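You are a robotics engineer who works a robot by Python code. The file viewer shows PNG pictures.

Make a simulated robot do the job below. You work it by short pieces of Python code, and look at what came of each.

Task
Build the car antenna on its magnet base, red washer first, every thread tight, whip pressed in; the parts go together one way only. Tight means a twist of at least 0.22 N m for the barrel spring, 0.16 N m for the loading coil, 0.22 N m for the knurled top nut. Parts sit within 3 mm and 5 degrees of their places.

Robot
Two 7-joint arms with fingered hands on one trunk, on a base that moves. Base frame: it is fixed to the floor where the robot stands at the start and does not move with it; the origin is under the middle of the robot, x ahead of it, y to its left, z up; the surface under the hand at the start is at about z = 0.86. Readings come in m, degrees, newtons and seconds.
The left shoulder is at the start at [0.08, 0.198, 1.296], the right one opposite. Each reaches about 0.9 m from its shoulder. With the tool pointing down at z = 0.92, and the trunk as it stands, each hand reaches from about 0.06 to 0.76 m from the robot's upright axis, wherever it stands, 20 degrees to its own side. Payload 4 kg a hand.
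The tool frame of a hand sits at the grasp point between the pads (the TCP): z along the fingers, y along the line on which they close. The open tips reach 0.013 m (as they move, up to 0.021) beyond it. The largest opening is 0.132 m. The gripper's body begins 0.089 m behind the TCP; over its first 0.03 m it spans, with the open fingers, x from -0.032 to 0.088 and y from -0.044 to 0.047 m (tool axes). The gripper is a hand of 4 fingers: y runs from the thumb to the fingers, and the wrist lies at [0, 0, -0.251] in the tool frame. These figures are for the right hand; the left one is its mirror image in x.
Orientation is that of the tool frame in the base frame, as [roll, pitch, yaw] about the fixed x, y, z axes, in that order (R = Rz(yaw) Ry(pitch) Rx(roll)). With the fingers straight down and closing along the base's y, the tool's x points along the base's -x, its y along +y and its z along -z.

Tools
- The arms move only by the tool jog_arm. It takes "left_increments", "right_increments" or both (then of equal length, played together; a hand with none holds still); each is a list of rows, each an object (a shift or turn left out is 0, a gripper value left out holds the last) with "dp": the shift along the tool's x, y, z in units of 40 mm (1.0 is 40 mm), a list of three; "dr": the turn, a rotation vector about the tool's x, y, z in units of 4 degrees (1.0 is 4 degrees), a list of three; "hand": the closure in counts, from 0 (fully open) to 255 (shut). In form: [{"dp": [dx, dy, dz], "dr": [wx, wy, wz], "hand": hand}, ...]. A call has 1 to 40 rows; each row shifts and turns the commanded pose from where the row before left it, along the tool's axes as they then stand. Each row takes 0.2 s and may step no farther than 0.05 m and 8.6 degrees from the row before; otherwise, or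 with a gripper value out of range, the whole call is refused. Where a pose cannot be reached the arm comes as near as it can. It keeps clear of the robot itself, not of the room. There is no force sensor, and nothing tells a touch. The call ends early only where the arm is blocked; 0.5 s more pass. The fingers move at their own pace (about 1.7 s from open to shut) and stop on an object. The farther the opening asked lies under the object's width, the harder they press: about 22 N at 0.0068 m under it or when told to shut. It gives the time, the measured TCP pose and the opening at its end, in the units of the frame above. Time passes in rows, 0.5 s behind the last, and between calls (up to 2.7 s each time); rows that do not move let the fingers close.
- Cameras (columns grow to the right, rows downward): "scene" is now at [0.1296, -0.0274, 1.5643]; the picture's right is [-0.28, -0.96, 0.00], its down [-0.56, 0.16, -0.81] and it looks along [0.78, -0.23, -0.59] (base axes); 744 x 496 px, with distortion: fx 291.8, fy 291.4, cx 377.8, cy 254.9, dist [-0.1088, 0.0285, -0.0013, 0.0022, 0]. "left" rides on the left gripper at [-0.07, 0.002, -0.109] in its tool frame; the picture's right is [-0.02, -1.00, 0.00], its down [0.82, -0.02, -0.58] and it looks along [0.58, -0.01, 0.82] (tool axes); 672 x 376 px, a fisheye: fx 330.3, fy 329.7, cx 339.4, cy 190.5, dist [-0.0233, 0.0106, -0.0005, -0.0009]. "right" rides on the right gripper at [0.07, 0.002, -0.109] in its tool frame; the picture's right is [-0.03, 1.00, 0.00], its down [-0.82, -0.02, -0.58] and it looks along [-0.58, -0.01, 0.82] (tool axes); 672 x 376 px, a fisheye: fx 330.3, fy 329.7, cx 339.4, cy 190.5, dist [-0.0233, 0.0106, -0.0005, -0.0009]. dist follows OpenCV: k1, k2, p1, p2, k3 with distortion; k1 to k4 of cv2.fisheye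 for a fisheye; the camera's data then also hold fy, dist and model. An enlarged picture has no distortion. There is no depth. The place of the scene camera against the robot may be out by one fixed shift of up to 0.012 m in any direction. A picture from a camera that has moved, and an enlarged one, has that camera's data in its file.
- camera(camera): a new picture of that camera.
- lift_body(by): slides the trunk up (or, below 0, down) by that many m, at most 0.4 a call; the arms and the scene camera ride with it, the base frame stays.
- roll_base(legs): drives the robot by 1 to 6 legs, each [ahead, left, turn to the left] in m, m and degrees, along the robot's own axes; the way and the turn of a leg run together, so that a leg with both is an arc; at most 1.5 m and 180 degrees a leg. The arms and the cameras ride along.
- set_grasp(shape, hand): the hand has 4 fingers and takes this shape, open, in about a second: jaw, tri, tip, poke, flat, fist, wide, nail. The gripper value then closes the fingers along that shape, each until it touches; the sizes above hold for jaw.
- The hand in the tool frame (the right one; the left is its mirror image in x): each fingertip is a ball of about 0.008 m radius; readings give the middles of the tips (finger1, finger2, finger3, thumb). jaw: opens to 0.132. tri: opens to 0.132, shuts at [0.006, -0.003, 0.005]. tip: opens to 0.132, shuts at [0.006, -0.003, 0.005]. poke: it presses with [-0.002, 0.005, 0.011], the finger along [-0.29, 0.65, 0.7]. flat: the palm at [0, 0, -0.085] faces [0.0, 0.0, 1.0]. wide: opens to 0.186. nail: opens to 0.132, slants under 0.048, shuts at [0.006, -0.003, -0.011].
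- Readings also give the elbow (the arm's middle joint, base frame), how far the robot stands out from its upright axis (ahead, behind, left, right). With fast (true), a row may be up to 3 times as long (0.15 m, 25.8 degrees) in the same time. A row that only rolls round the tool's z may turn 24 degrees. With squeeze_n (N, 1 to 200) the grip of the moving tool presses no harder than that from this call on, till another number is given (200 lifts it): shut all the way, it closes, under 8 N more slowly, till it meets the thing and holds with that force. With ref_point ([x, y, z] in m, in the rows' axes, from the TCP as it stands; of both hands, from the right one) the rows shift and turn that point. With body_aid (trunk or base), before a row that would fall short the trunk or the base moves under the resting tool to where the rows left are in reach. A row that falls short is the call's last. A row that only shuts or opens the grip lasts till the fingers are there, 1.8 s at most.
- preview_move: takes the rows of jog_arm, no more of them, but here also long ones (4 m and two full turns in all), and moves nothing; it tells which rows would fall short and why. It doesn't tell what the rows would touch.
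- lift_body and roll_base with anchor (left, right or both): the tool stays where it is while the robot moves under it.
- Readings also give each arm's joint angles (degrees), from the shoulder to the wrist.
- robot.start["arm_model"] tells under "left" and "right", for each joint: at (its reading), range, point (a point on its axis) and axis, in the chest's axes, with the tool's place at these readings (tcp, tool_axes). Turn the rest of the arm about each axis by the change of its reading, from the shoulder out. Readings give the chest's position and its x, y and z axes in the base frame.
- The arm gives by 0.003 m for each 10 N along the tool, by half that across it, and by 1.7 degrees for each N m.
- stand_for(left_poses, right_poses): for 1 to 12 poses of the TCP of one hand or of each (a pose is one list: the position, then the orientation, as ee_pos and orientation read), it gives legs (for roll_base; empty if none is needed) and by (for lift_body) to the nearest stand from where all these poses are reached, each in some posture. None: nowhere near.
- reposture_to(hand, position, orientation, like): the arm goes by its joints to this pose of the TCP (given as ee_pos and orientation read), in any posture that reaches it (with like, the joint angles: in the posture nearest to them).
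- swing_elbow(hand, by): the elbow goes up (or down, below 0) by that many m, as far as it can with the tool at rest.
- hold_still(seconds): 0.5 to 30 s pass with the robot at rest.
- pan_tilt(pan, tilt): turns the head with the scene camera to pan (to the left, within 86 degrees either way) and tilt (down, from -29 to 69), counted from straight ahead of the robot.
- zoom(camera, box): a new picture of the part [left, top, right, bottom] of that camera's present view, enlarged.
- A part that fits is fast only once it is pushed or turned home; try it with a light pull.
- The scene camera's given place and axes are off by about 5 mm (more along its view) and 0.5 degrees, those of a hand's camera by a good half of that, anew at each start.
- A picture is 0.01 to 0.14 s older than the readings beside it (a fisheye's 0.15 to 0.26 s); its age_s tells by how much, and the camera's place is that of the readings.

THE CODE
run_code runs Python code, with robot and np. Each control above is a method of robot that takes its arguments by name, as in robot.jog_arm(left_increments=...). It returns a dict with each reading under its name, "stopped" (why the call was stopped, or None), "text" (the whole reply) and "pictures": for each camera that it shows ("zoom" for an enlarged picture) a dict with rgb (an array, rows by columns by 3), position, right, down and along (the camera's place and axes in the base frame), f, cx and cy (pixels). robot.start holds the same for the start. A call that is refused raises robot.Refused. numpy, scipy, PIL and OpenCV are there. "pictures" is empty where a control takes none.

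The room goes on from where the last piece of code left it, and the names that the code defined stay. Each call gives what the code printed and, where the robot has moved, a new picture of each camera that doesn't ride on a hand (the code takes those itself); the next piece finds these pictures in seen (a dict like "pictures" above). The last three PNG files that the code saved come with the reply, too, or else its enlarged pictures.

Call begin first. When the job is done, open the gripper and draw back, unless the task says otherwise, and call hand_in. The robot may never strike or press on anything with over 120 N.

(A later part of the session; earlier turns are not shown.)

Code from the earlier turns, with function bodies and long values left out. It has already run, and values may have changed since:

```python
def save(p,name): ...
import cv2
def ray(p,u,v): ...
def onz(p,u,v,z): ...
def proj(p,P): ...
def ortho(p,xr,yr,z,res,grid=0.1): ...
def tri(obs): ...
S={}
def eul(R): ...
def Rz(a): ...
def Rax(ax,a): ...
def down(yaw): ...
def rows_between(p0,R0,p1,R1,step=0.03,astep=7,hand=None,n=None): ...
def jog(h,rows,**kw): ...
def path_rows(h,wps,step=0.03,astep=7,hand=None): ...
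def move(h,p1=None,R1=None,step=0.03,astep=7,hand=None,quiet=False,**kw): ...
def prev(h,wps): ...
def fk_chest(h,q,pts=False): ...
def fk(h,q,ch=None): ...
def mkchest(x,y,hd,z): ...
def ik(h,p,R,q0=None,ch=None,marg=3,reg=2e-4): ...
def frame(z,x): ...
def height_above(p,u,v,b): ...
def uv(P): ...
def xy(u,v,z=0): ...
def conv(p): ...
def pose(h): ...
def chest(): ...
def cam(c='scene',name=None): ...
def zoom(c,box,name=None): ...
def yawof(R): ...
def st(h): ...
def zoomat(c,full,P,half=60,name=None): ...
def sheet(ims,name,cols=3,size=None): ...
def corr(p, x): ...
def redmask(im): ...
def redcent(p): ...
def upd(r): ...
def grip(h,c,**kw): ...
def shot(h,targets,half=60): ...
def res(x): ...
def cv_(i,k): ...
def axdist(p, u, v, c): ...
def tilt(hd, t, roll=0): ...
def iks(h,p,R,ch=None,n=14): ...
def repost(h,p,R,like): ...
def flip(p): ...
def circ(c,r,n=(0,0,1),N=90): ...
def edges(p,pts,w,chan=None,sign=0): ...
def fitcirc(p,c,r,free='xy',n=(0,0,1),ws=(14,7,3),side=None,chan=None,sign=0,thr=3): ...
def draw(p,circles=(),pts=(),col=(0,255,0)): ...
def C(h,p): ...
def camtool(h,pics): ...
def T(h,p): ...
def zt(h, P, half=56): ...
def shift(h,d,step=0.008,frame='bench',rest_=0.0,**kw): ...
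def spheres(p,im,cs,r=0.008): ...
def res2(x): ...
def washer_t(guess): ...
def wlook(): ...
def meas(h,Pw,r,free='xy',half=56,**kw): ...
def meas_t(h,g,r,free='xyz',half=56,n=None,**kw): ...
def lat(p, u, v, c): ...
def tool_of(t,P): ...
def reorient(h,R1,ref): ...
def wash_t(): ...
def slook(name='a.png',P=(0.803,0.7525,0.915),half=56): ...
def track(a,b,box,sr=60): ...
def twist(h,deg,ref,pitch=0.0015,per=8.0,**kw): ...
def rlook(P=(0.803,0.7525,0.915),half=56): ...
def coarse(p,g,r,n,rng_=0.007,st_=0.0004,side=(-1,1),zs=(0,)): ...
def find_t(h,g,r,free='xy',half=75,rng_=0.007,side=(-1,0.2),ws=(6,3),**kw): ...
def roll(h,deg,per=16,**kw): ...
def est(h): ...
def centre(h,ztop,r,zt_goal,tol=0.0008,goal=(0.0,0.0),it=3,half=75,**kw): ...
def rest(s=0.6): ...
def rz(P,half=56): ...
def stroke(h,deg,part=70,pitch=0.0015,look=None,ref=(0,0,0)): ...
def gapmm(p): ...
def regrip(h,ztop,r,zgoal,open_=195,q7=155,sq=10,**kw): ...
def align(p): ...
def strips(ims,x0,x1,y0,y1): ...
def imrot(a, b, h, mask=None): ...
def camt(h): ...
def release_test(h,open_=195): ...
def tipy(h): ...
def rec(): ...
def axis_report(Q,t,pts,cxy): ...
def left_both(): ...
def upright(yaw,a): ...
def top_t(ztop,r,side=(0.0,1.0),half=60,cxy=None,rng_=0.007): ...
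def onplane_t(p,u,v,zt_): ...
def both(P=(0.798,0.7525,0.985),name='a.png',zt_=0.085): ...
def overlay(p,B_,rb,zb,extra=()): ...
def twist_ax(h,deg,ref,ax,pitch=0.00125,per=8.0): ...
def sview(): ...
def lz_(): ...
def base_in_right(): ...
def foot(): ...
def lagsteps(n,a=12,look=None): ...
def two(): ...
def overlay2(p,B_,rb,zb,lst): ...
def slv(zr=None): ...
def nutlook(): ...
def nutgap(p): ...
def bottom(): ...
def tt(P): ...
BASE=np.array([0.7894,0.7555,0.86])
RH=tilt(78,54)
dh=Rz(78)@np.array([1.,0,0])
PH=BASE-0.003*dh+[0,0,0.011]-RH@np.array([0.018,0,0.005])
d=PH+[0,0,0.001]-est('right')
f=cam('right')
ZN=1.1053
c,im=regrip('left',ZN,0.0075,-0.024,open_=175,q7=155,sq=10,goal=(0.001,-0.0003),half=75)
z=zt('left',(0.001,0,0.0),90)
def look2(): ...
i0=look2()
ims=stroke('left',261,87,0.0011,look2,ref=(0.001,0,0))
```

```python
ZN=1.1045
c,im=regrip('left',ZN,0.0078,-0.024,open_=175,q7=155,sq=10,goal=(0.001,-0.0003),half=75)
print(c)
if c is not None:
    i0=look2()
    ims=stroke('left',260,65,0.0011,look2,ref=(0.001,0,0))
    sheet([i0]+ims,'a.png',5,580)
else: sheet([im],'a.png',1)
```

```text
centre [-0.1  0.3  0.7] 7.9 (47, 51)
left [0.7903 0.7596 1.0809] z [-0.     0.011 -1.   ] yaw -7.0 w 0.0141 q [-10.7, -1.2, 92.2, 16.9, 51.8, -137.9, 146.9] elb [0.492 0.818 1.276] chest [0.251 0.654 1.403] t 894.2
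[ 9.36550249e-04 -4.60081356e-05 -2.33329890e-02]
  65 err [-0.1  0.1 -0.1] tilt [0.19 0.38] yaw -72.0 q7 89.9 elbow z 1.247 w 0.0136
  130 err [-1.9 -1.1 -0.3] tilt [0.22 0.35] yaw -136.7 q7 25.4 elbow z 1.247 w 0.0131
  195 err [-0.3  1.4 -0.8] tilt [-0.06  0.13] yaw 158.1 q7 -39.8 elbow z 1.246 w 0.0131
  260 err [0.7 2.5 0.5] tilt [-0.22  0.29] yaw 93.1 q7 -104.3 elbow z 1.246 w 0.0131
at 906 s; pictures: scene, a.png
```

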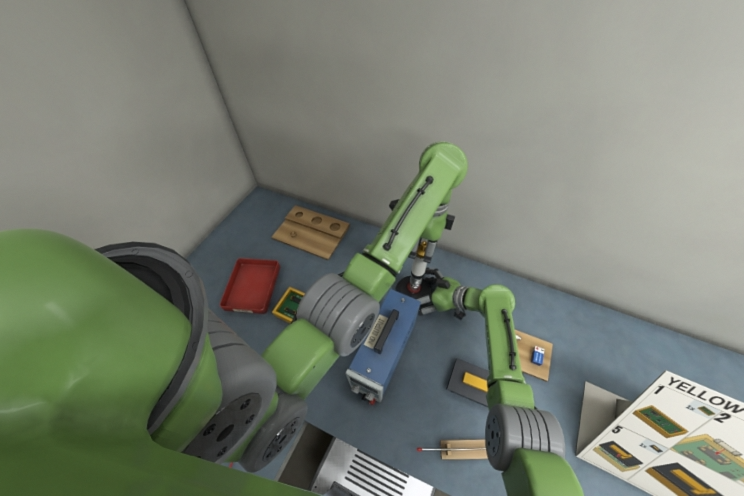

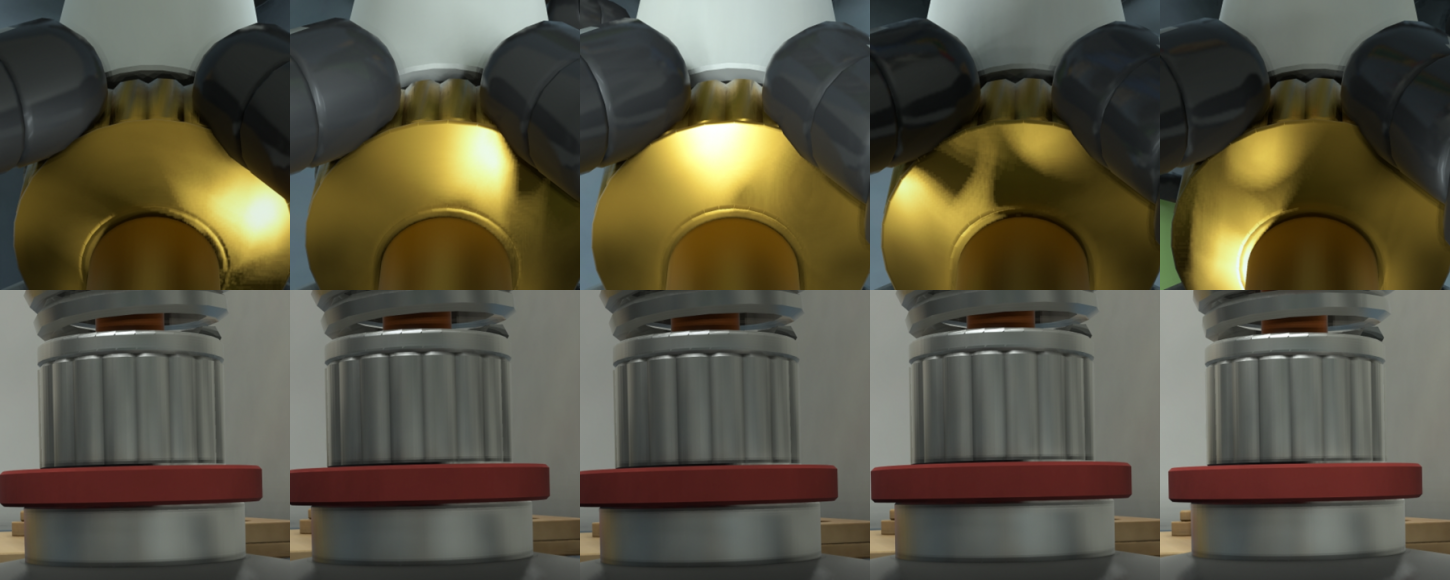

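```python
ZN=1.1038
c,im=regrip('left',ZN,0.0078,-0.024,open_=175,q7=155,sq=10,goal=(0.001,-0.0003),half=75)
print(c)
if c is not None:
    i0=look2()
    ims=stroke('left',260,65,0.0011,look2,ref=(0.001,0,0))
    sheet([i0]+ims,'a.png',5,580)
else: sheet([im],'a.png',1)
```

```text
centre [-0.6  3.1  2.6] 8.03 (50, 51)
  centre [ 0.4  0.2 -1. ] 7.95 (47, 51)
left [0.7907 0.7637 1.0778] z [ 0.001  0.007 -1.   ] yaw -7.8 w 0.0144 q [-10.1, -1.9, 88.9, 21.0, 52.0, -138.0, 145.6] elb [0.493 0.819 1.27 ] chest [0.251 0.655 1.411] t 917.1
[ 1.43275311e-03 -7.20152910e-05 -2.50440081e-02]
  65 err [-0.9 -0.3  0.4] tilt [0.13 0.25] yaw -72.6 q7 87.5 elbow z 1.245 w 0.0109
  130 err [-0.8 -1.7  1.3] tilt [-0.05  0.36] yaw -137.7 q7 23.1 elbow z 1.247 w 0.0109
  195 err [-2.1  1.   0.5] tilt [-0.05  0.13] yaw 157.3 q7 -41.9 elbow z 1.244 w 0.0103
  260 err [-0.   2.9  1.2] tilt [-0.02  0.4 ] yaw 92.3 q7 -100.2 elbow z 1.23 w 0.0102
at 929 s; pictures: scene, a.png
```

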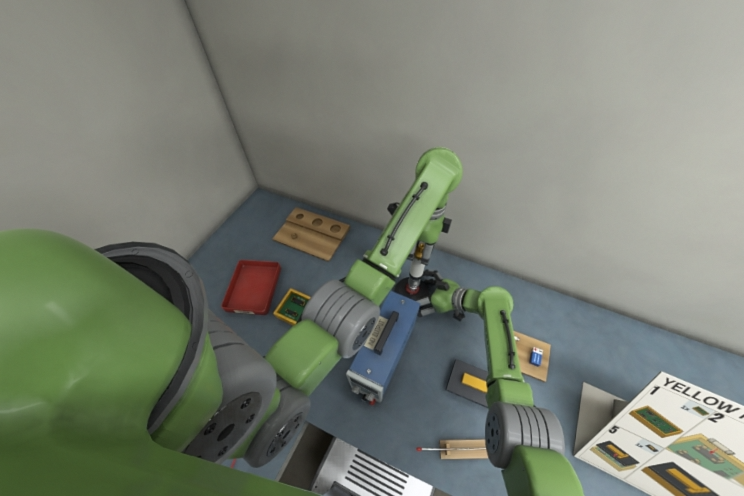

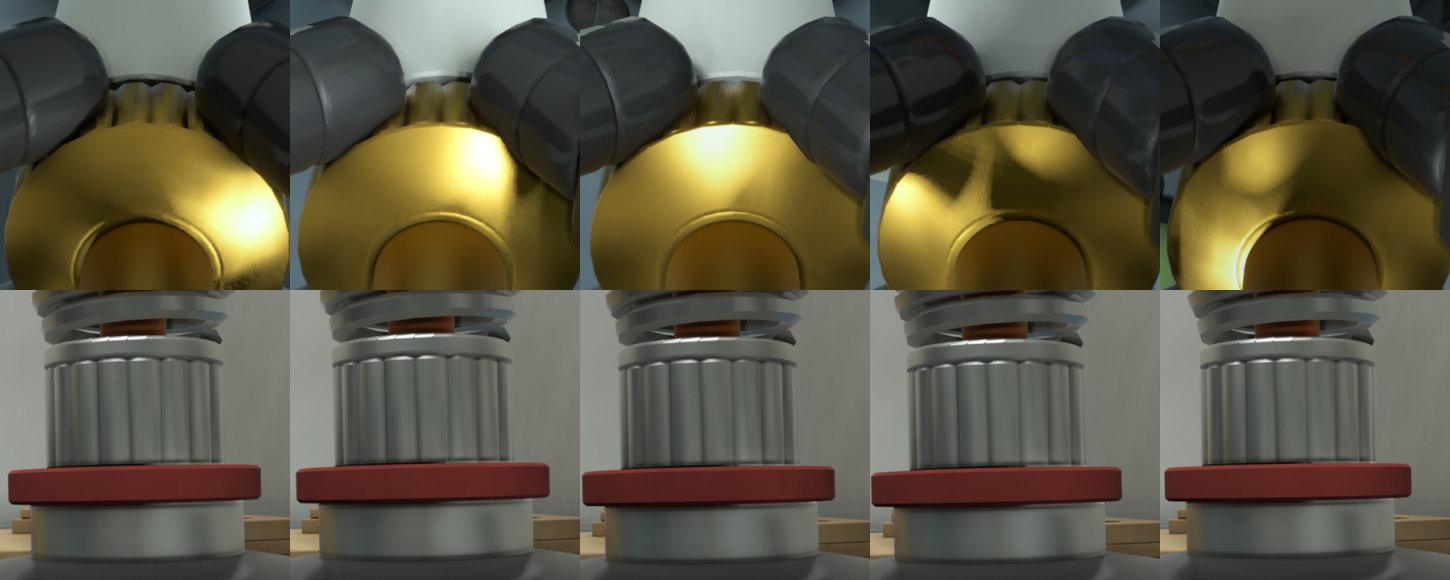

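```python
shift('left',[0,-0.0028,0],rest_=0.7);st('left');st('right');print(tipy('right'))
z=zt('left',(0.001,0.0,0.2),95)
f=cam('right')
sheet([z],'a.png',2,600);sheet([flip(f)],'b.png',1,600)
```

```text
left [0.7904 0.7656 1.0791] z [-0.     0.009 -1.   ] yaw 92.3 w 0.0103 q [-10.0, 2.3, 66.6, 46.8, 66.4, -156.0, -100.0] elb [0.503 0.818 1.231] chest [0.25  0.655 1.426] t 930.3
right [0.7886 0.7576 0.8901] z [ 0.17   0.79  -0.589] yaw 77.9 w 0.0946 q [-14.7, 4.6, 33.3, 38.3, 76.1, -71.9, -156.5] elb [0.466 0.49  1.146] chest [0.25  0.655 1.426] t 930.3
[ 58.1  52.1 -53.8 -57. ]
at 930 s; pictures: scene, a.png, b.png
```

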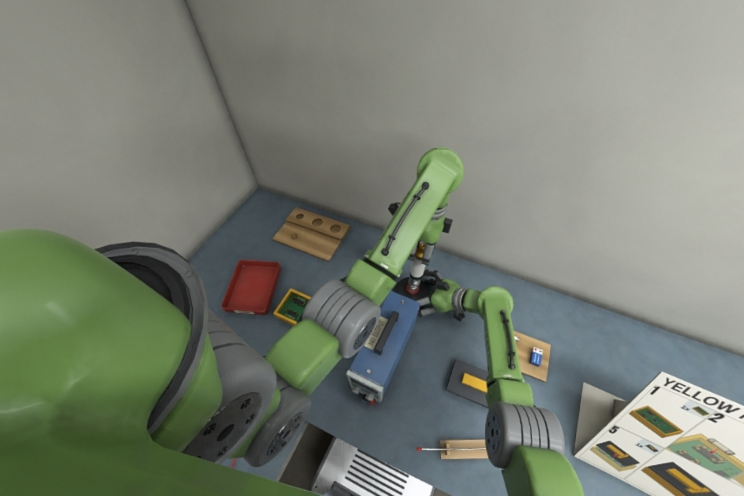

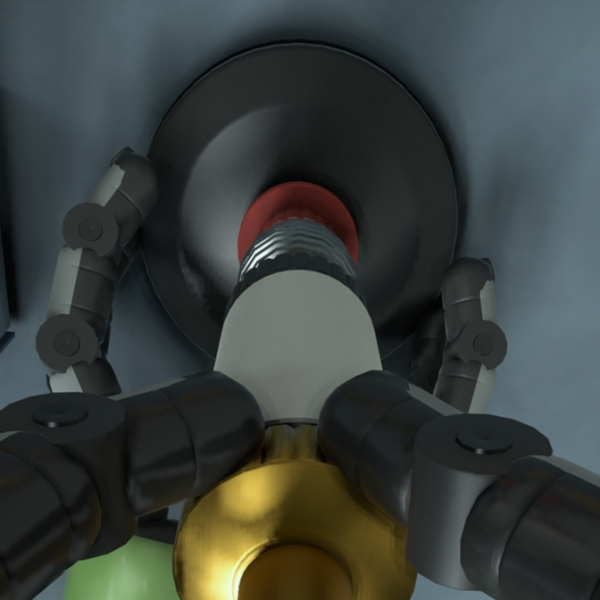

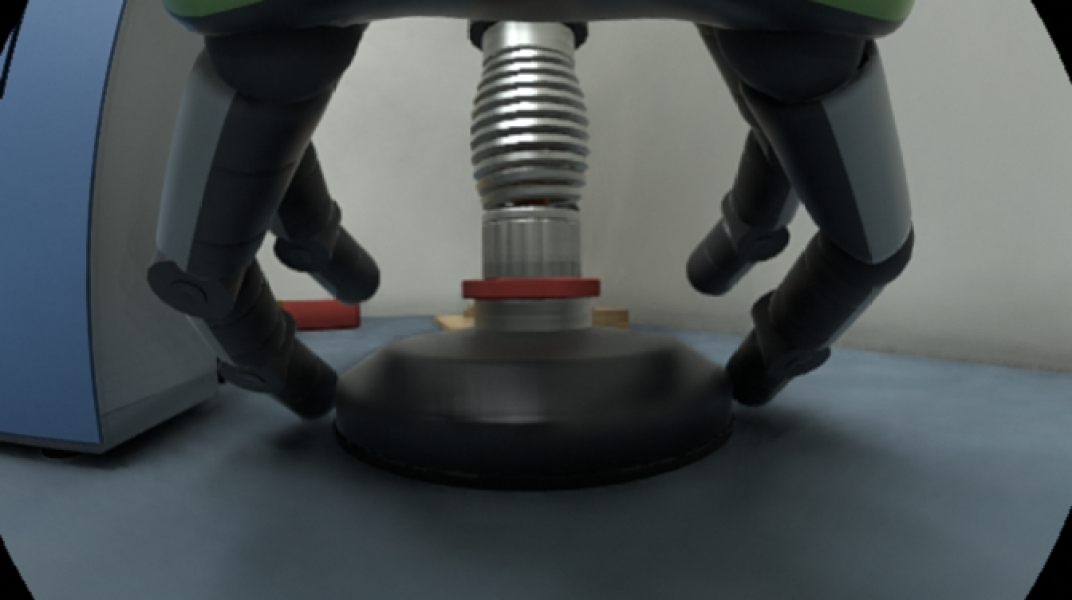

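```python
def basefit(guess):
    z=zt('left',(0.001,0.0,0.2),80);p=T('left',z)
    tR=pose('left')[1];e=est('left');nt=tR.T@np.array([0,0,1.])
    g=tR.T@(np.array([guess[0],guess[1],0.862])-e)
    c,rr,q=fitcirc(p,g,0.0554,'xy',n=nt,side=(-0.3,1),ws=(14,7,3))
    print('base',(e+tR@c).round(4),q)
    return e+tR@c,draw(p,[(c,rr,nt)])
grip('right',0);rest(0.7)
b,im=basefit((0.7904,0.7656));st('left')
sheet([im],'a.png',1,600)
```

```text
base [0.7895 0.7659 0.862 ] (46, 54)
left [0.7905 0.7658 1.079 ] z [-0.    0.01 -1.  ] yaw 92.3 w 0.0103 q [-10.0, 2.3, 66.6, 46.9, 66.4, -156.0, -100.1] elb [0.503 0.818 1.231] chest [0.25  0.655 1.426] t 932.6
at 933 s; pictures: scene, a.png
```

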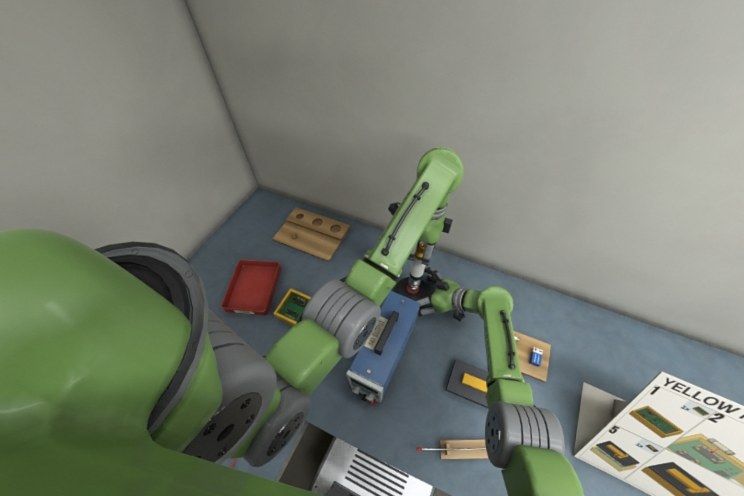

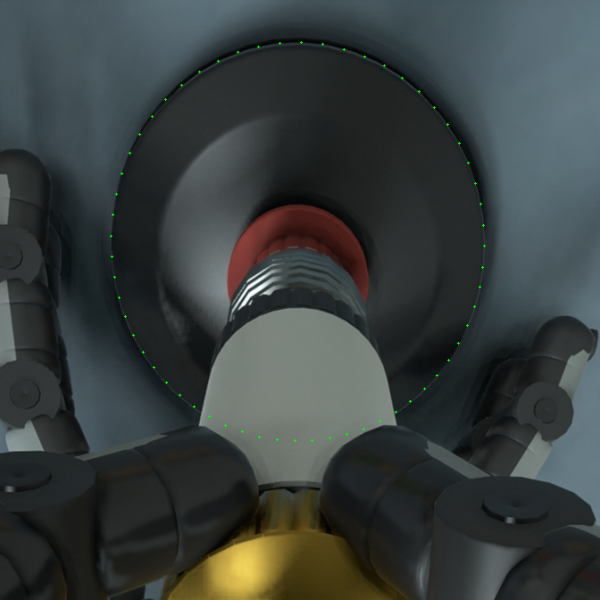

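```python
BASE=np.array([0.7897,0.7659,0.86])
PH=BASE-0.000*dh+[0,0,0.011]-RH@np.array([0.018,0,0.005])
d=PH+[0,0,0.001]-est('right');print(d)
shift('right',d,step=0.006,rest_=0.6);st('right');print(est('right')-PH)
for c_ in (35,52,72):
    grip('right',c_);rest(0.5);print(S['right_width'],tipy('right'))
st('right');st('left')
z=zt('left',(0.001,0.0,0.2),95)
f=cam('right')
sheet([z],'a.png',2,500);sheet([flip(f)],'b.png',1,500)
```

```text
[ 0.00201391  0.01394749 -0.00106379]
right [0.7923 0.7738 0.888 ] z [ 0.17   0.789 -0.591] yaw 77.9 w 0.1315 q [-16.5, 7.3, 31.3, 36.7, 75.7, -69.5, -157.1] elb [0.475 0.498 1.148] chest [0.25  0.656 1.426] t 934.4
[ 0.00158627  0.00094172 -0.00014595]
0.112 [ 65.4  63.8 -64.9 -64.8]
0.0973 [ 60.8  56.4 -55.1 -59.2]
0.0974 [ 61.2  55.2 -54.9 -59.4]
right [0.7925 0.7736 0.888 ] z [ 0.17   0.79  -0.589] yaw 77.9 w 0.0974 q [-16.5, 7.2, 31.3, 36.8, 75.6, -69.4, -157.2] elb [0.469 0.498 1.152] chest [0.25  0.655 1.426] t 939.2
left [0.7904 0.7654 1.0789] z [-0.002  0.005 -1.   ] yaw 92.4 w 0.0102 q [-10.0, 2.3, 66.6, 46.9, 66.4, -156.0, -100.0] elb [0.505 0.816 1.23 ] chest [0.25  0.655 1.426] t 939.2
at 939 s; pictures: scene, a.png, b.png
```

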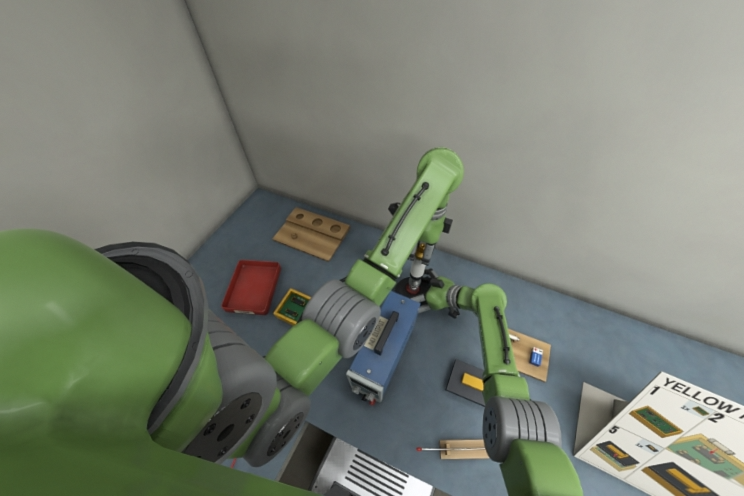

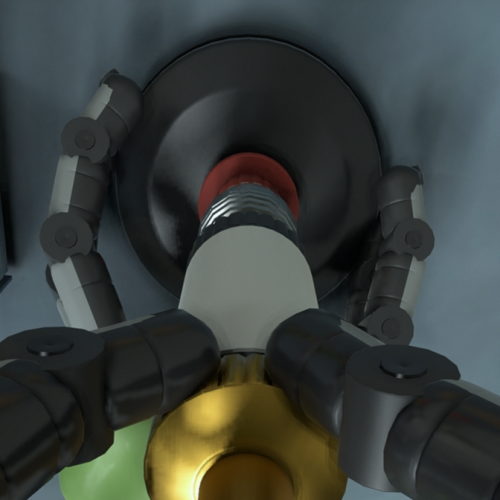

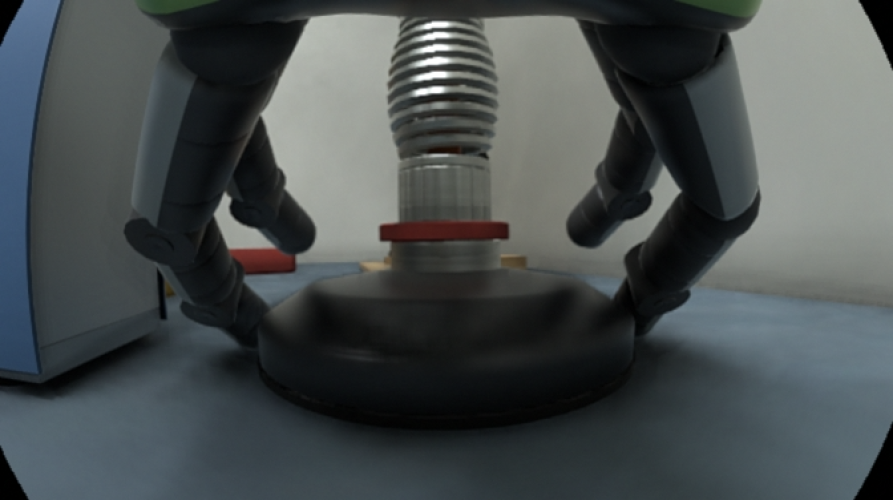

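```python
grip('right',80);rest(0.5);print(S['right_width'],tipy('right'))
ZN=1.103
c,im=regrip('left',ZN,0.0078,-0.0235,open_=175,q7=155,sq=10,goal=(0.001,-0.0003),half=75)
print(c)
if c is not None:
    i0=look2()
    ims=stroke('left',160,40,0.0011,look2,ref=(0.0005,0,0))
    sheet([i0]+ims,'a.png',5,580)
else: sheet([im],'a.png',1)
```

```text
0.0858 [ 60.2  48.2 -46.5 -58.1]
  centre [ 3.   1.4 -0.9] 7.98 (39, 50)
  centre [-0.   0.3 -0.1] 7.96 (42, 51)
left [0.7903 0.7652 1.0786] z [-0.001  0.005 -1.   ] yaw -12.9 w 0.0121 q [-9.9, -2.7, 88.9, 20.8, 50.7, -136.1, 138.9] elb [0.489 0.822 1.279] chest [0.251 0.655 1.421] t 950.2
[ 9.79502592e-04  3.46472732e-05 -2.35788614e-02]
  40 err [-0.3  0.5 -1.1] tilt [0.02 0.14] yaw -52.6 q7 103.3 elbow z 1.263 w 0.0118
  80 err [-0.2 -0.6  0.2] tilt [0.02 0.4 ] yaw -92.8 q7 68.3 elbow z 1.248 w 0.0125
  120 err [-0.6 -0.2 -0.4] tilt [0.28 0.15] yaw -132.7 q7 29.4 elbow z 1.242 w 0.0121
  160 err [-0.8  0.4  0.6] tilt [-0.05  0.4 ] yaw -172.9 q7 -11.7 elbow z 1.246 w 0.0122
at 958 s; pictures: scene, a.png
```

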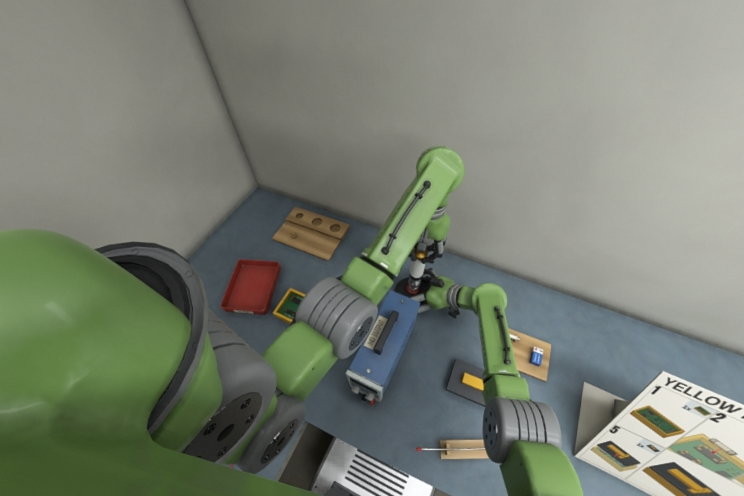

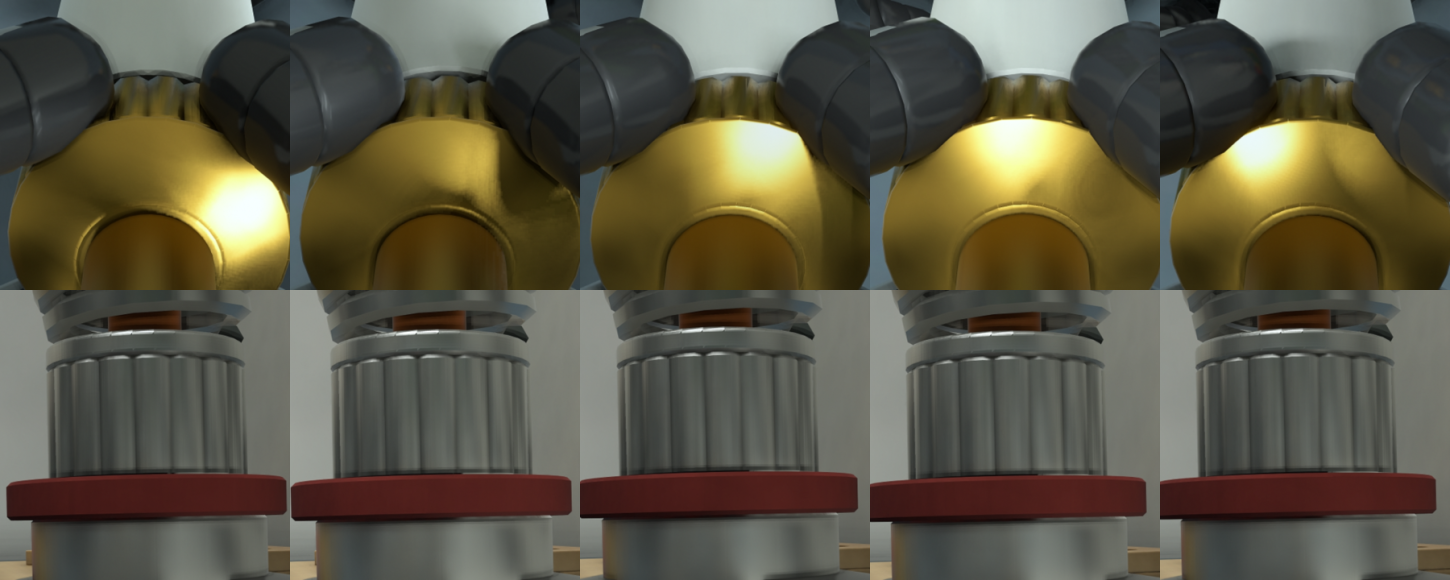

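```python
ZN=1.1026
c,im=regrip('left',ZN,0.0078,-0.0235,open_=175,q7=155,sq=10,goal=(0.001,-0.0003),half=75)
print(c)
if c is not None:
    i0=look2()
    ims=stroke('left',160,40,0.0011,look2,ref=(0.0005,0,0))
    sheet([i0]+ims,'a.png',5,580)
else: sheet([im],'a.png',1)
```

```text
centre [-0.1  0.6  0.2] 7.98 (47, 51)
left [0.7881 0.7654 1.0779] z [-0.003  0.004 -1.   ] yaw -6.2 w 0.0125 q [-10.0, -2.9, 88.6, 21.7, 51.7, -137.4, 146.7] elb [0.487 0.818 1.274] chest [0.25  0.655 1.418] t 966.8
[ 0.00094352  0.00025723 -0.02330751]
  40 err [1.1 0.1 1. ] tilt [0.08 0.49] yaw -46.0 q7 110.8 elbow z 1.259 w 0.0124
  80 err [0.7 0.9 0.5] tilt [0.28 0.32] yaw -85.9 q7 76.2 elbow z 1.244 w 0.0125
  120 err [0.4 0.5 0.5] tilt [0.29 0.4 ] yaw -126.0 q7 35.9 elbow z 1.244 w 0.0126
  160 err [ 0.1 -0.   1.6] tilt [0.32 0.39] yaw -166.3 q7 -5.4 elbow z 1.246 w 0.0126
at 975 s; pictures: scene, a.png
```

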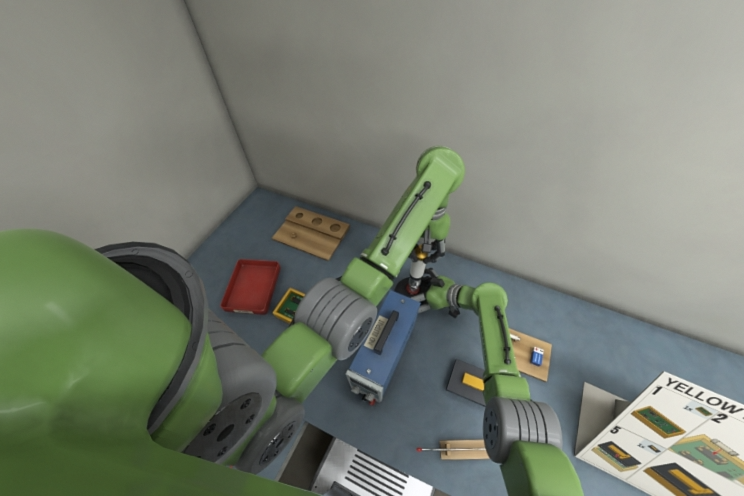

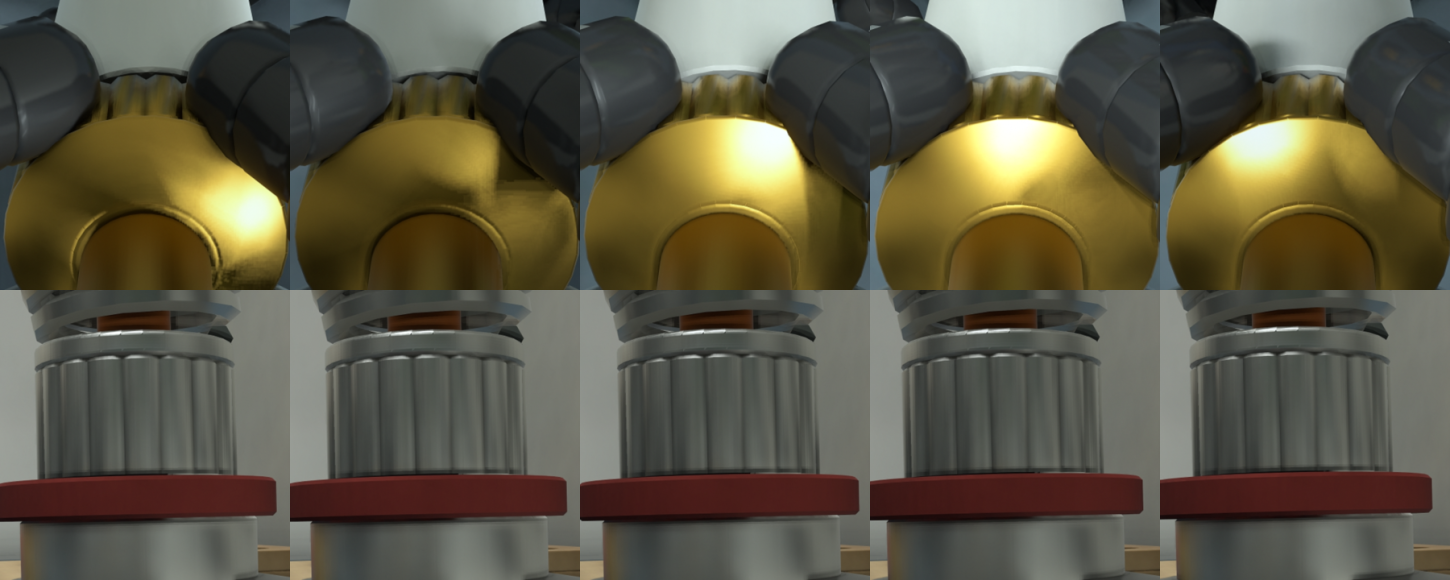

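```python
ZN=1.1023
c,im=regrip('left',ZN,0.0078,-0.0235,open_=175,q7=155,sq=10,goal=(0.001,-0.0003),half=75)
print(c)
def look3():
    a=zt('left',(-0.014,0,0.010),28)
    b=rz((BASE[0],BASE[1],0.905),50)
    return np.vstack([cv2.resize(a['rgb'],(360,360),interpolation=cv2.INTER_AREA),cv2.resize(np.ascontiguousarray(b['rgb']),(360,360),interpolation=cv2.INTER_AREA)])
if c is not None:
    i0=look3()
    ims=stroke('left',160,40,0.001,look3,ref=(0.0005,0,0))
    sheet([i0]+ims,'a.png',5,580)
else: sheet([im],'a.png',1)
```

```text
centre [-0.3  0.2  0.3] 7.97 (45, 51)
left [0.7884 0.7642 1.0796] z [ 0.003 -0.    -1.   ] yaw -6.3 w 0.0118 q [-9.8, -3.2, 89.7, 21.2, 51.8, -137.1, 146.3] elb [0.488 0.821 1.275] chest [0.251 0.655 1.415] t 982.7
[ 0.00066982 -0.0001207  -0.02323619]
  40 err [-0.7  0.1 -0.2] tilt [0.   0.14] yaw -46.3 q7 110.9 elbow z 1.258 w 0.0108
  80 err [-1.8  0.5 -2. ] tilt [0.09 0.11] yaw -86.2 q7 76.4 elbow z 1.243 w 0.0107
  120 err [-0.8 -0.5 -0.9] tilt [0.07 0.44] yaw -125.7 q7 35.5 elbow z 1.244 w 0.0098
  160 err [-0.8 -1.2  0.2] tilt [ 0.27 -0.24] yaw -165.8 q7 -4.4 elbow z 1.244 w 0.0094
at 991 s; pictures: scene, a.png
```

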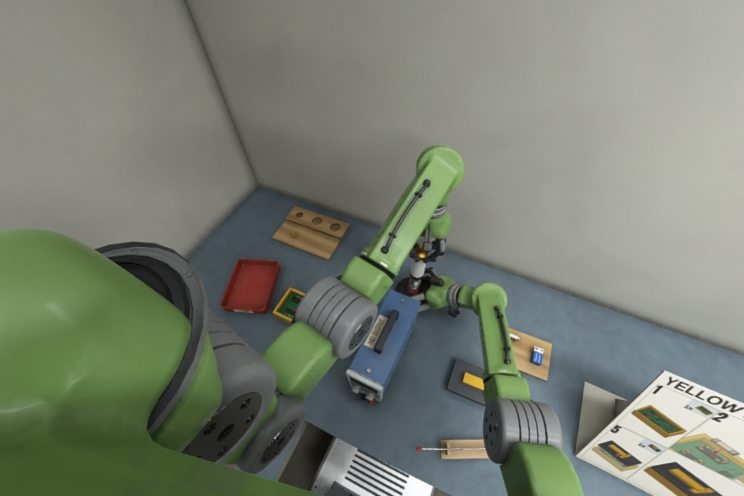

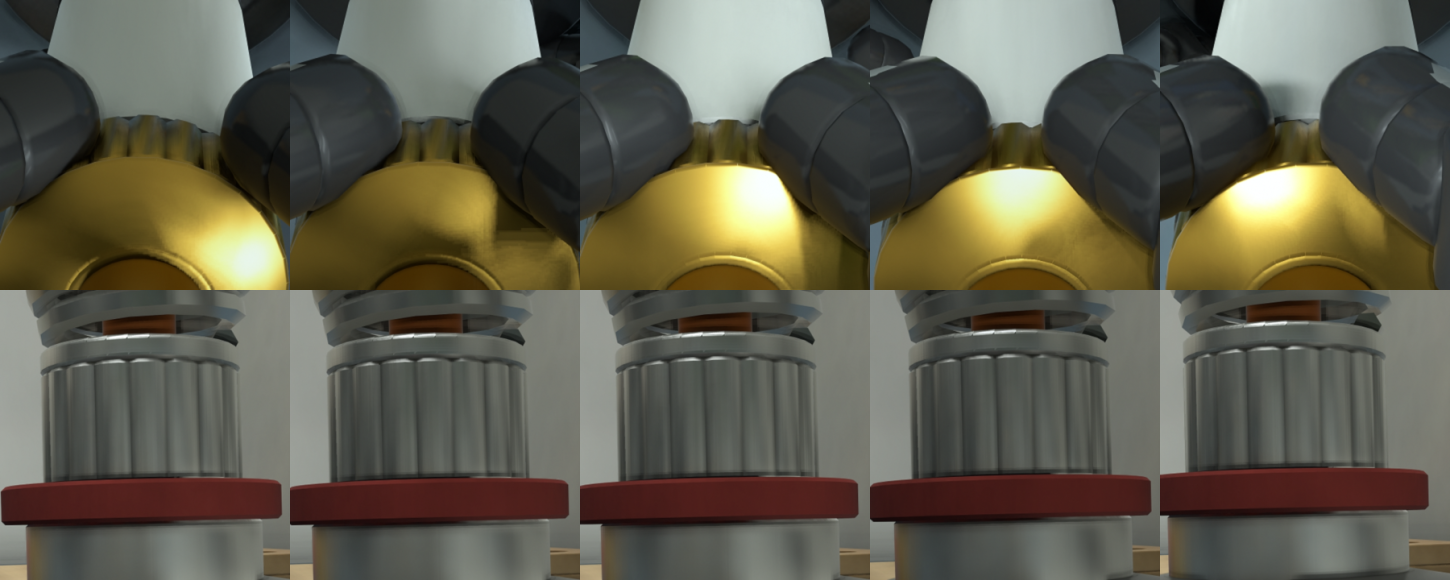

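```python
a,b=release_test('left',175)
ZN=1.102
c,im=regrip('left',ZN,0.0078,-0.0245,open_=175,q7=130,sq=200,goal=(0.001,-0.0003),half=75)
print(c,tipy('left'))
if c is not None:
    i0=look3()
    ims=lagsteps(4,10,look3)
    sheet([i0]+ims,'a.png',5,580)
else: sheet([im],'a.png',1)
```

```text
reading turn [0.2 0.1 0.2] dq [ 0.  -0.1  0.1  0.   0.1 -0.3  0. ] image (array([0.105, 0.198, 0.381]), array([-0.89, -2.56, -0.37]), 62, np.float64(0.21))
  centre [-0.8 -1.4  1.7] 7.92 (49, 51)
  centre [ 0.6 -0.5 -0.6] 7.88 (47, 51)
left [0.7898 0.7633 1.0771] z [-0.006  0.004 -1.   ] yaw -32.0 w 0.0089 q [-10.1, -2.0, 87.7, 22.1, 52.5, -138.5, 121.9] elb [0.49  0.821 1.27 ] chest [0.25  0.656 1.414] t 1002.0
[ 0.00157014 -0.00075603 -0.02506683] [ 11.1  13.8 -13.6  -4.3]
10 lag now 0.70 later 0.60 [ 10.1   9.4 -15.3   3.1] [-10.3, -3.1, 87.3, 24.4, 53.1, -139.2, 113.2] [ 61.7  50.3 -50.4 -54.7] -140.4
20 lag now 0.90 later 0.70 [ 10.1   7.9 -16.4   3.7] [-10.5, -2.7, 85.9, 26.1, 53.5, -140.1, 104.0] [ 61.   50.  -48.8 -54. ] -140.5
30 lag now 0.50 later 0.40 [ 10.4   3.2 -13.9   4.3] [-10.2, -1.6, 83.4, 28.4, 55.9, -142.9, 95.5] [ 59.3  49.  -47.5 -53.8] -140.2
40 lag now 0.50 later 0.50 [ 9.5  0.  -7.9  4.1] [-10.1, -2.3, 82.7, 31.0, 56.5, -143.8, 86.2] [ 61.5  48.9 -48.  -53.8] -140.0
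at 1008 s; pictures: scene, a.png
```

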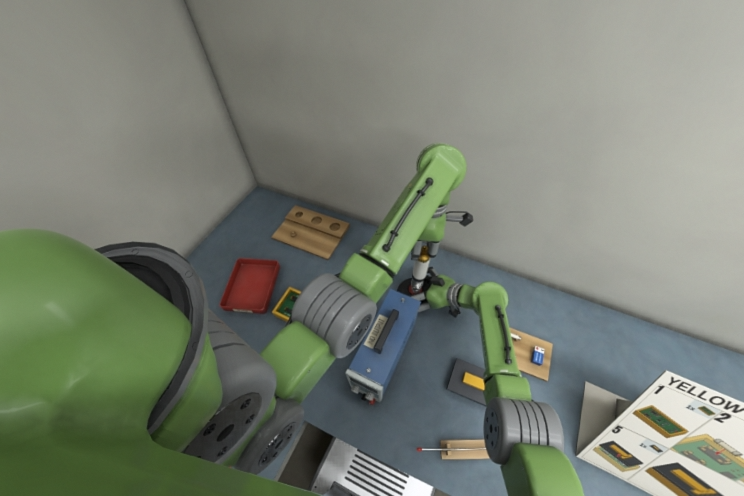

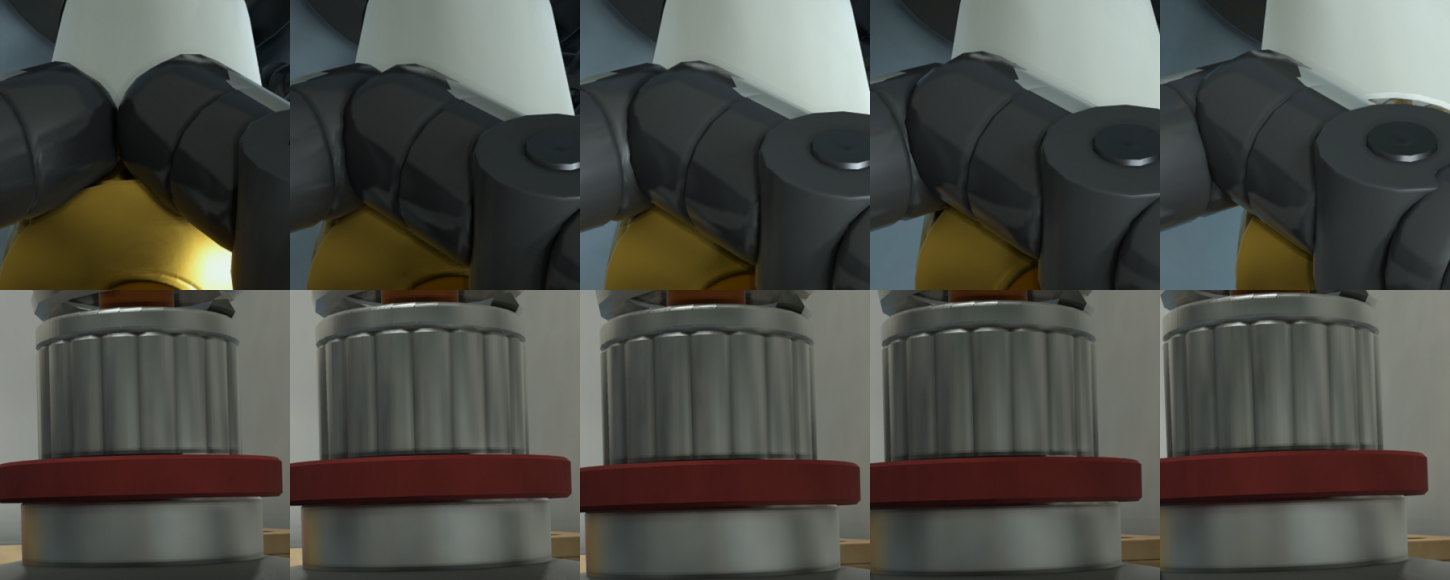

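```python
f0=cam('left');print(np.array(S['left_fingertips'])*1e3);r0=flip(cam('right'))
st('left')
a,b=release_test('left',175)
st('left');print(tipy('right'))
f1=cam('left');r1=flip(cam('right'))
sheet([f0,f1,r0,r1],'a.png',2)
```

```text
[[-18.3   9.5   5.2]
 [ 17.8   0.    0. ]
 [ 18.2  -7.9   4. ]
 [-21.2   4.1   0.5]]
left [0.7898 0.7635 1.078 ] z [ 0.004  0.005 -1.   ] yaw -71.5 w 0.0004 q [-10.1, -2.3, 82.7, 31.0, 56.5, -143.8, 86.2] elb [0.49  0.821 1.254] chest [0.252 0.655 1.414] t 1008.5
reading turn [-0.  -0.   0.2] dq [ 0.   0.3  0.3 -0.3  0.1 -0.4  0. ] image (array([ 0.16 , -0.076,  0.183]), array([ 1.72,  1.56, -0.38]), 55, np.float64(0.487))
left [0.7913 0.7642 1.0812] z [ 0.009  0.005 -1.   ] yaw -71.8 w 0.035 q [-10.1, -2.0, 82.9, 30.7, 56.6, -144.2, 86.2] elb [0.497 0.82  1.257] chest [0.251 0.655 1.416] t 1011.4
[ 60.8  49.5 -48.3 -54.4]
at 1011 s; pictures: scene, a.png
```

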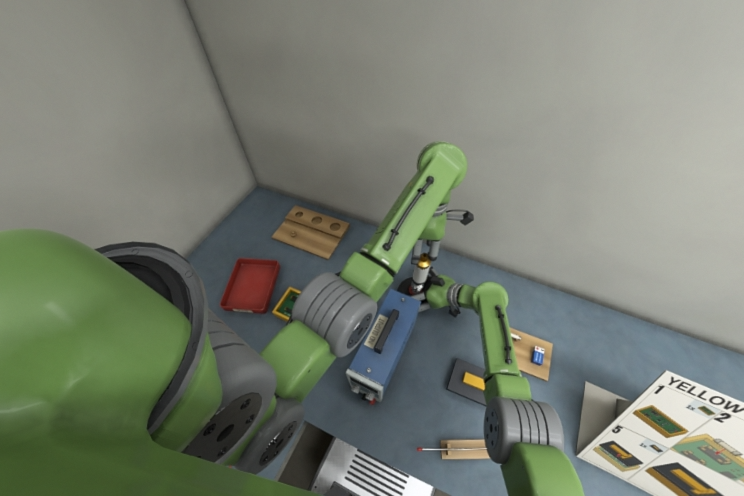

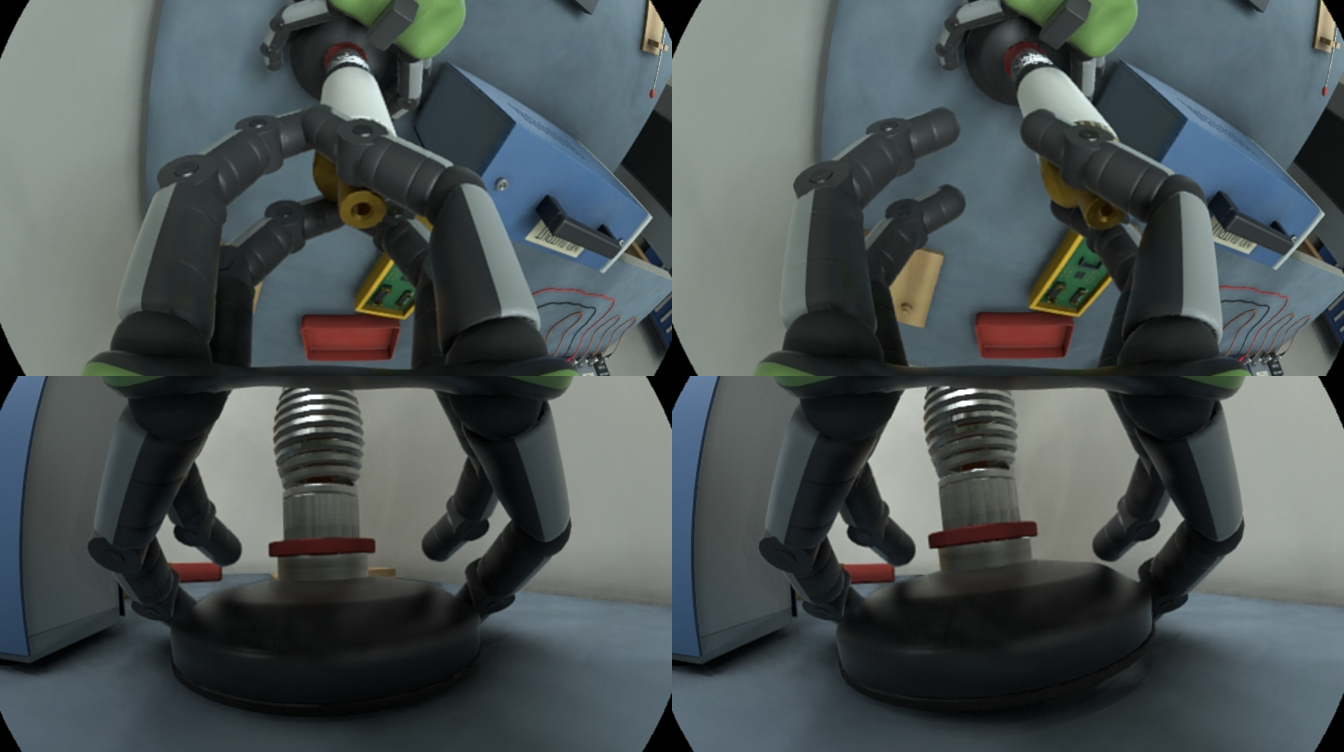

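```python
print(np.array(S['left_fingertips'])*1e3);print(np.array(S['right_fingertips'])*1e3)
z=zt('left',(0.003,-0.02,-0.005),90)
sc=cam('scene')
z2=zoomat('scene',sc,(0.78,0.765,1.08),40)
z3=zoomat('scene',sc,(0.79,0.765,0.89),40)
z4=rz((BASE[0],BASE[1],0.88),170)
sheet([z,z2,z3,z4],'a.png',2,600)
```

```text
[[-18.1  25.8   5.6]
 [ 18.2  26.4   5. ]
 [ 17.8 -29.1   4.3]
 [-19.6 -13.7   0.6]]
[[ 18.1  60.8   3.7]
 [-18.   49.5   5.6]
 [-17.8 -48.3   5.6]
 [ 19.8 -54.4   4.9]]
at 1011 s; pictures: a.png
```

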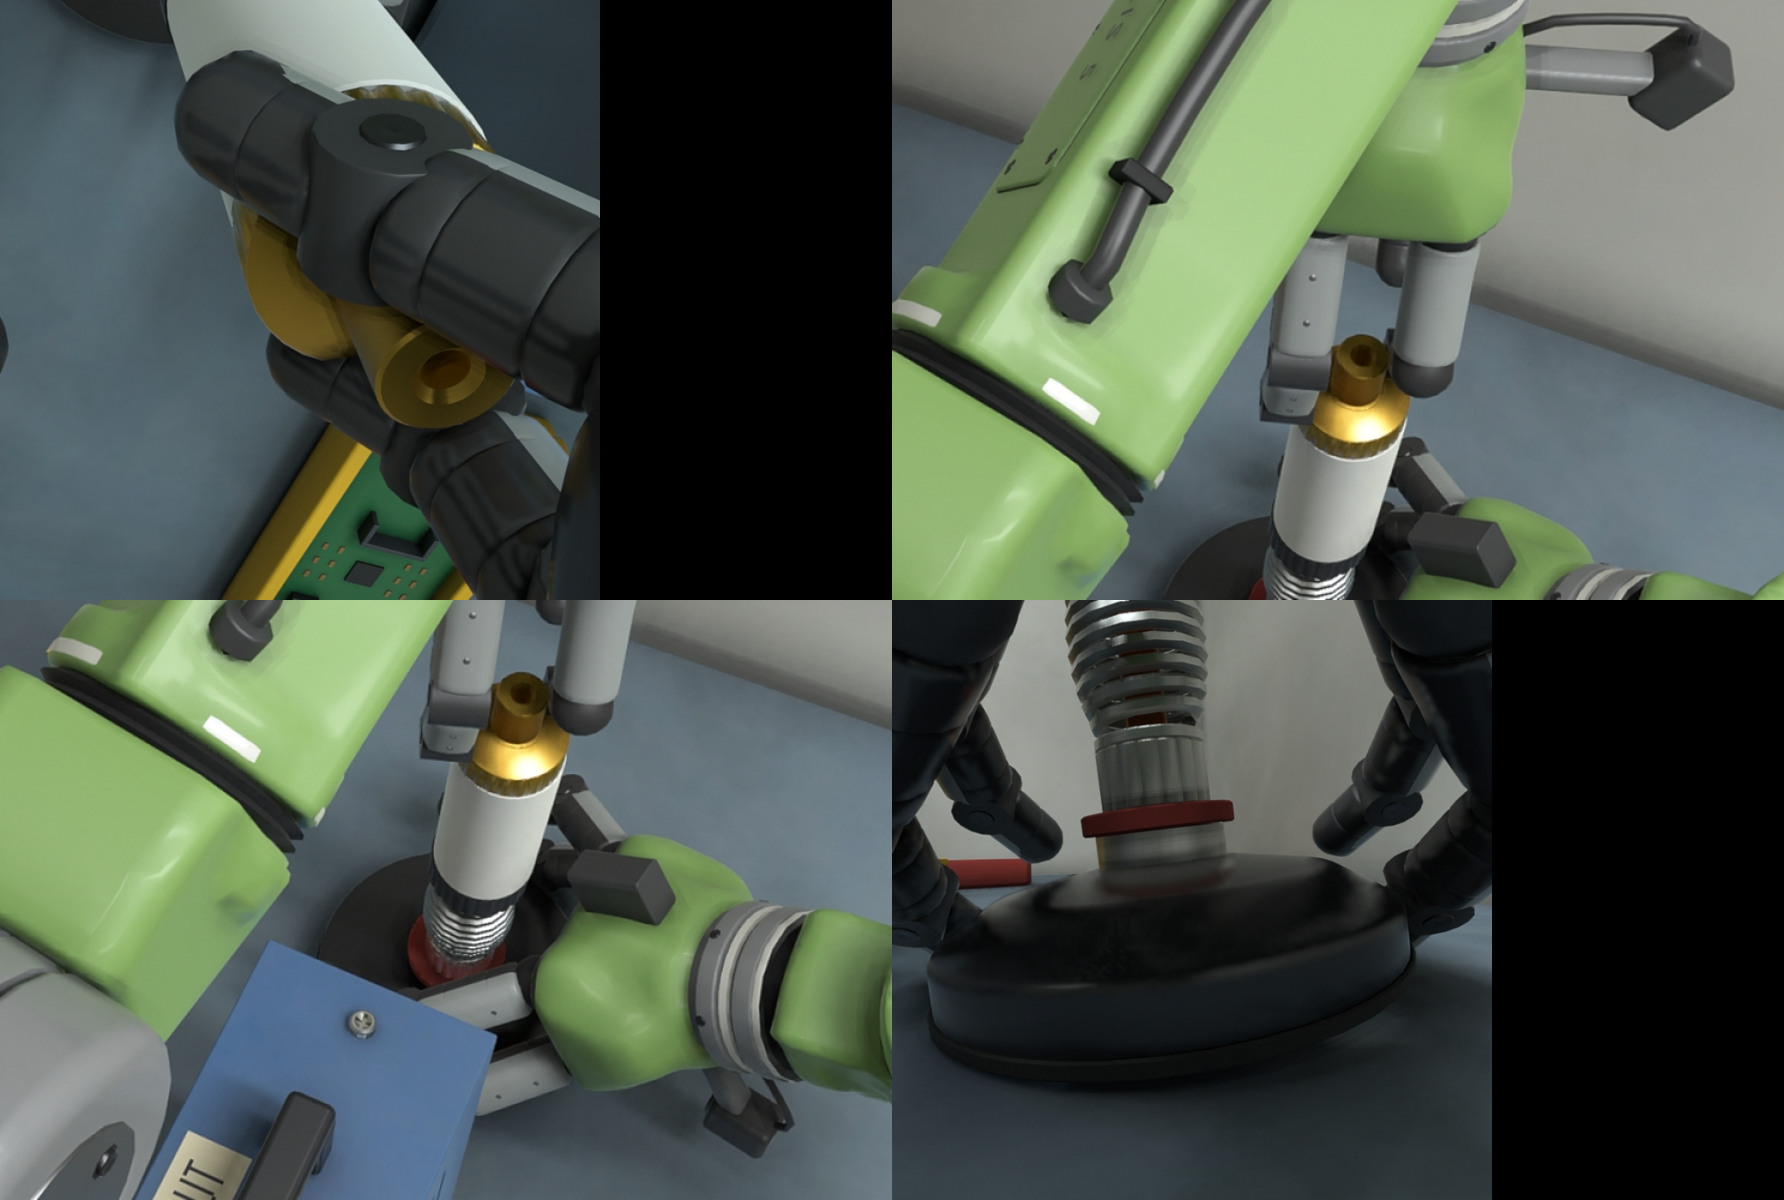

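```python
p=T('left',z);print(p['rgb'].shape)
s_=p['rgb'].shape[0]/600
for zz in (-0.022,-0.0255,-0.029):
    print(onz(p,440*s_,378*s_,zz))
nt=pose('left')[1].T@np.array([0,0,1.])
g=onz(p,440*s_,378*s_,-0.0255)
axn=np.array([0,-0.11,-1.]);axn/=np.linalg.norm(axn)
im=draw(p,[(g,0.0078,axn),(g-axn*0.026,0.0177,axn),(g-axn*0.0372,0.0177,axn)],pts=S['left_fingertips'])
print(g-axn*0.026,g-axn*0.0372)
sheet([im,cam('left')],'a.png',1)
```

```text
(672, 672, 3)
[ 0.00115098 -0.03550921 -0.022     ]
[-0.00166584 -0.0341349  -0.0255    ]
[-0.00448265 -0.03276058 -0.029     ]
[-0.00166584 -0.03129204  0.00034411] [-0.00166584 -0.03006743  0.01147696]
at 1011 s; pictures: a.png
```

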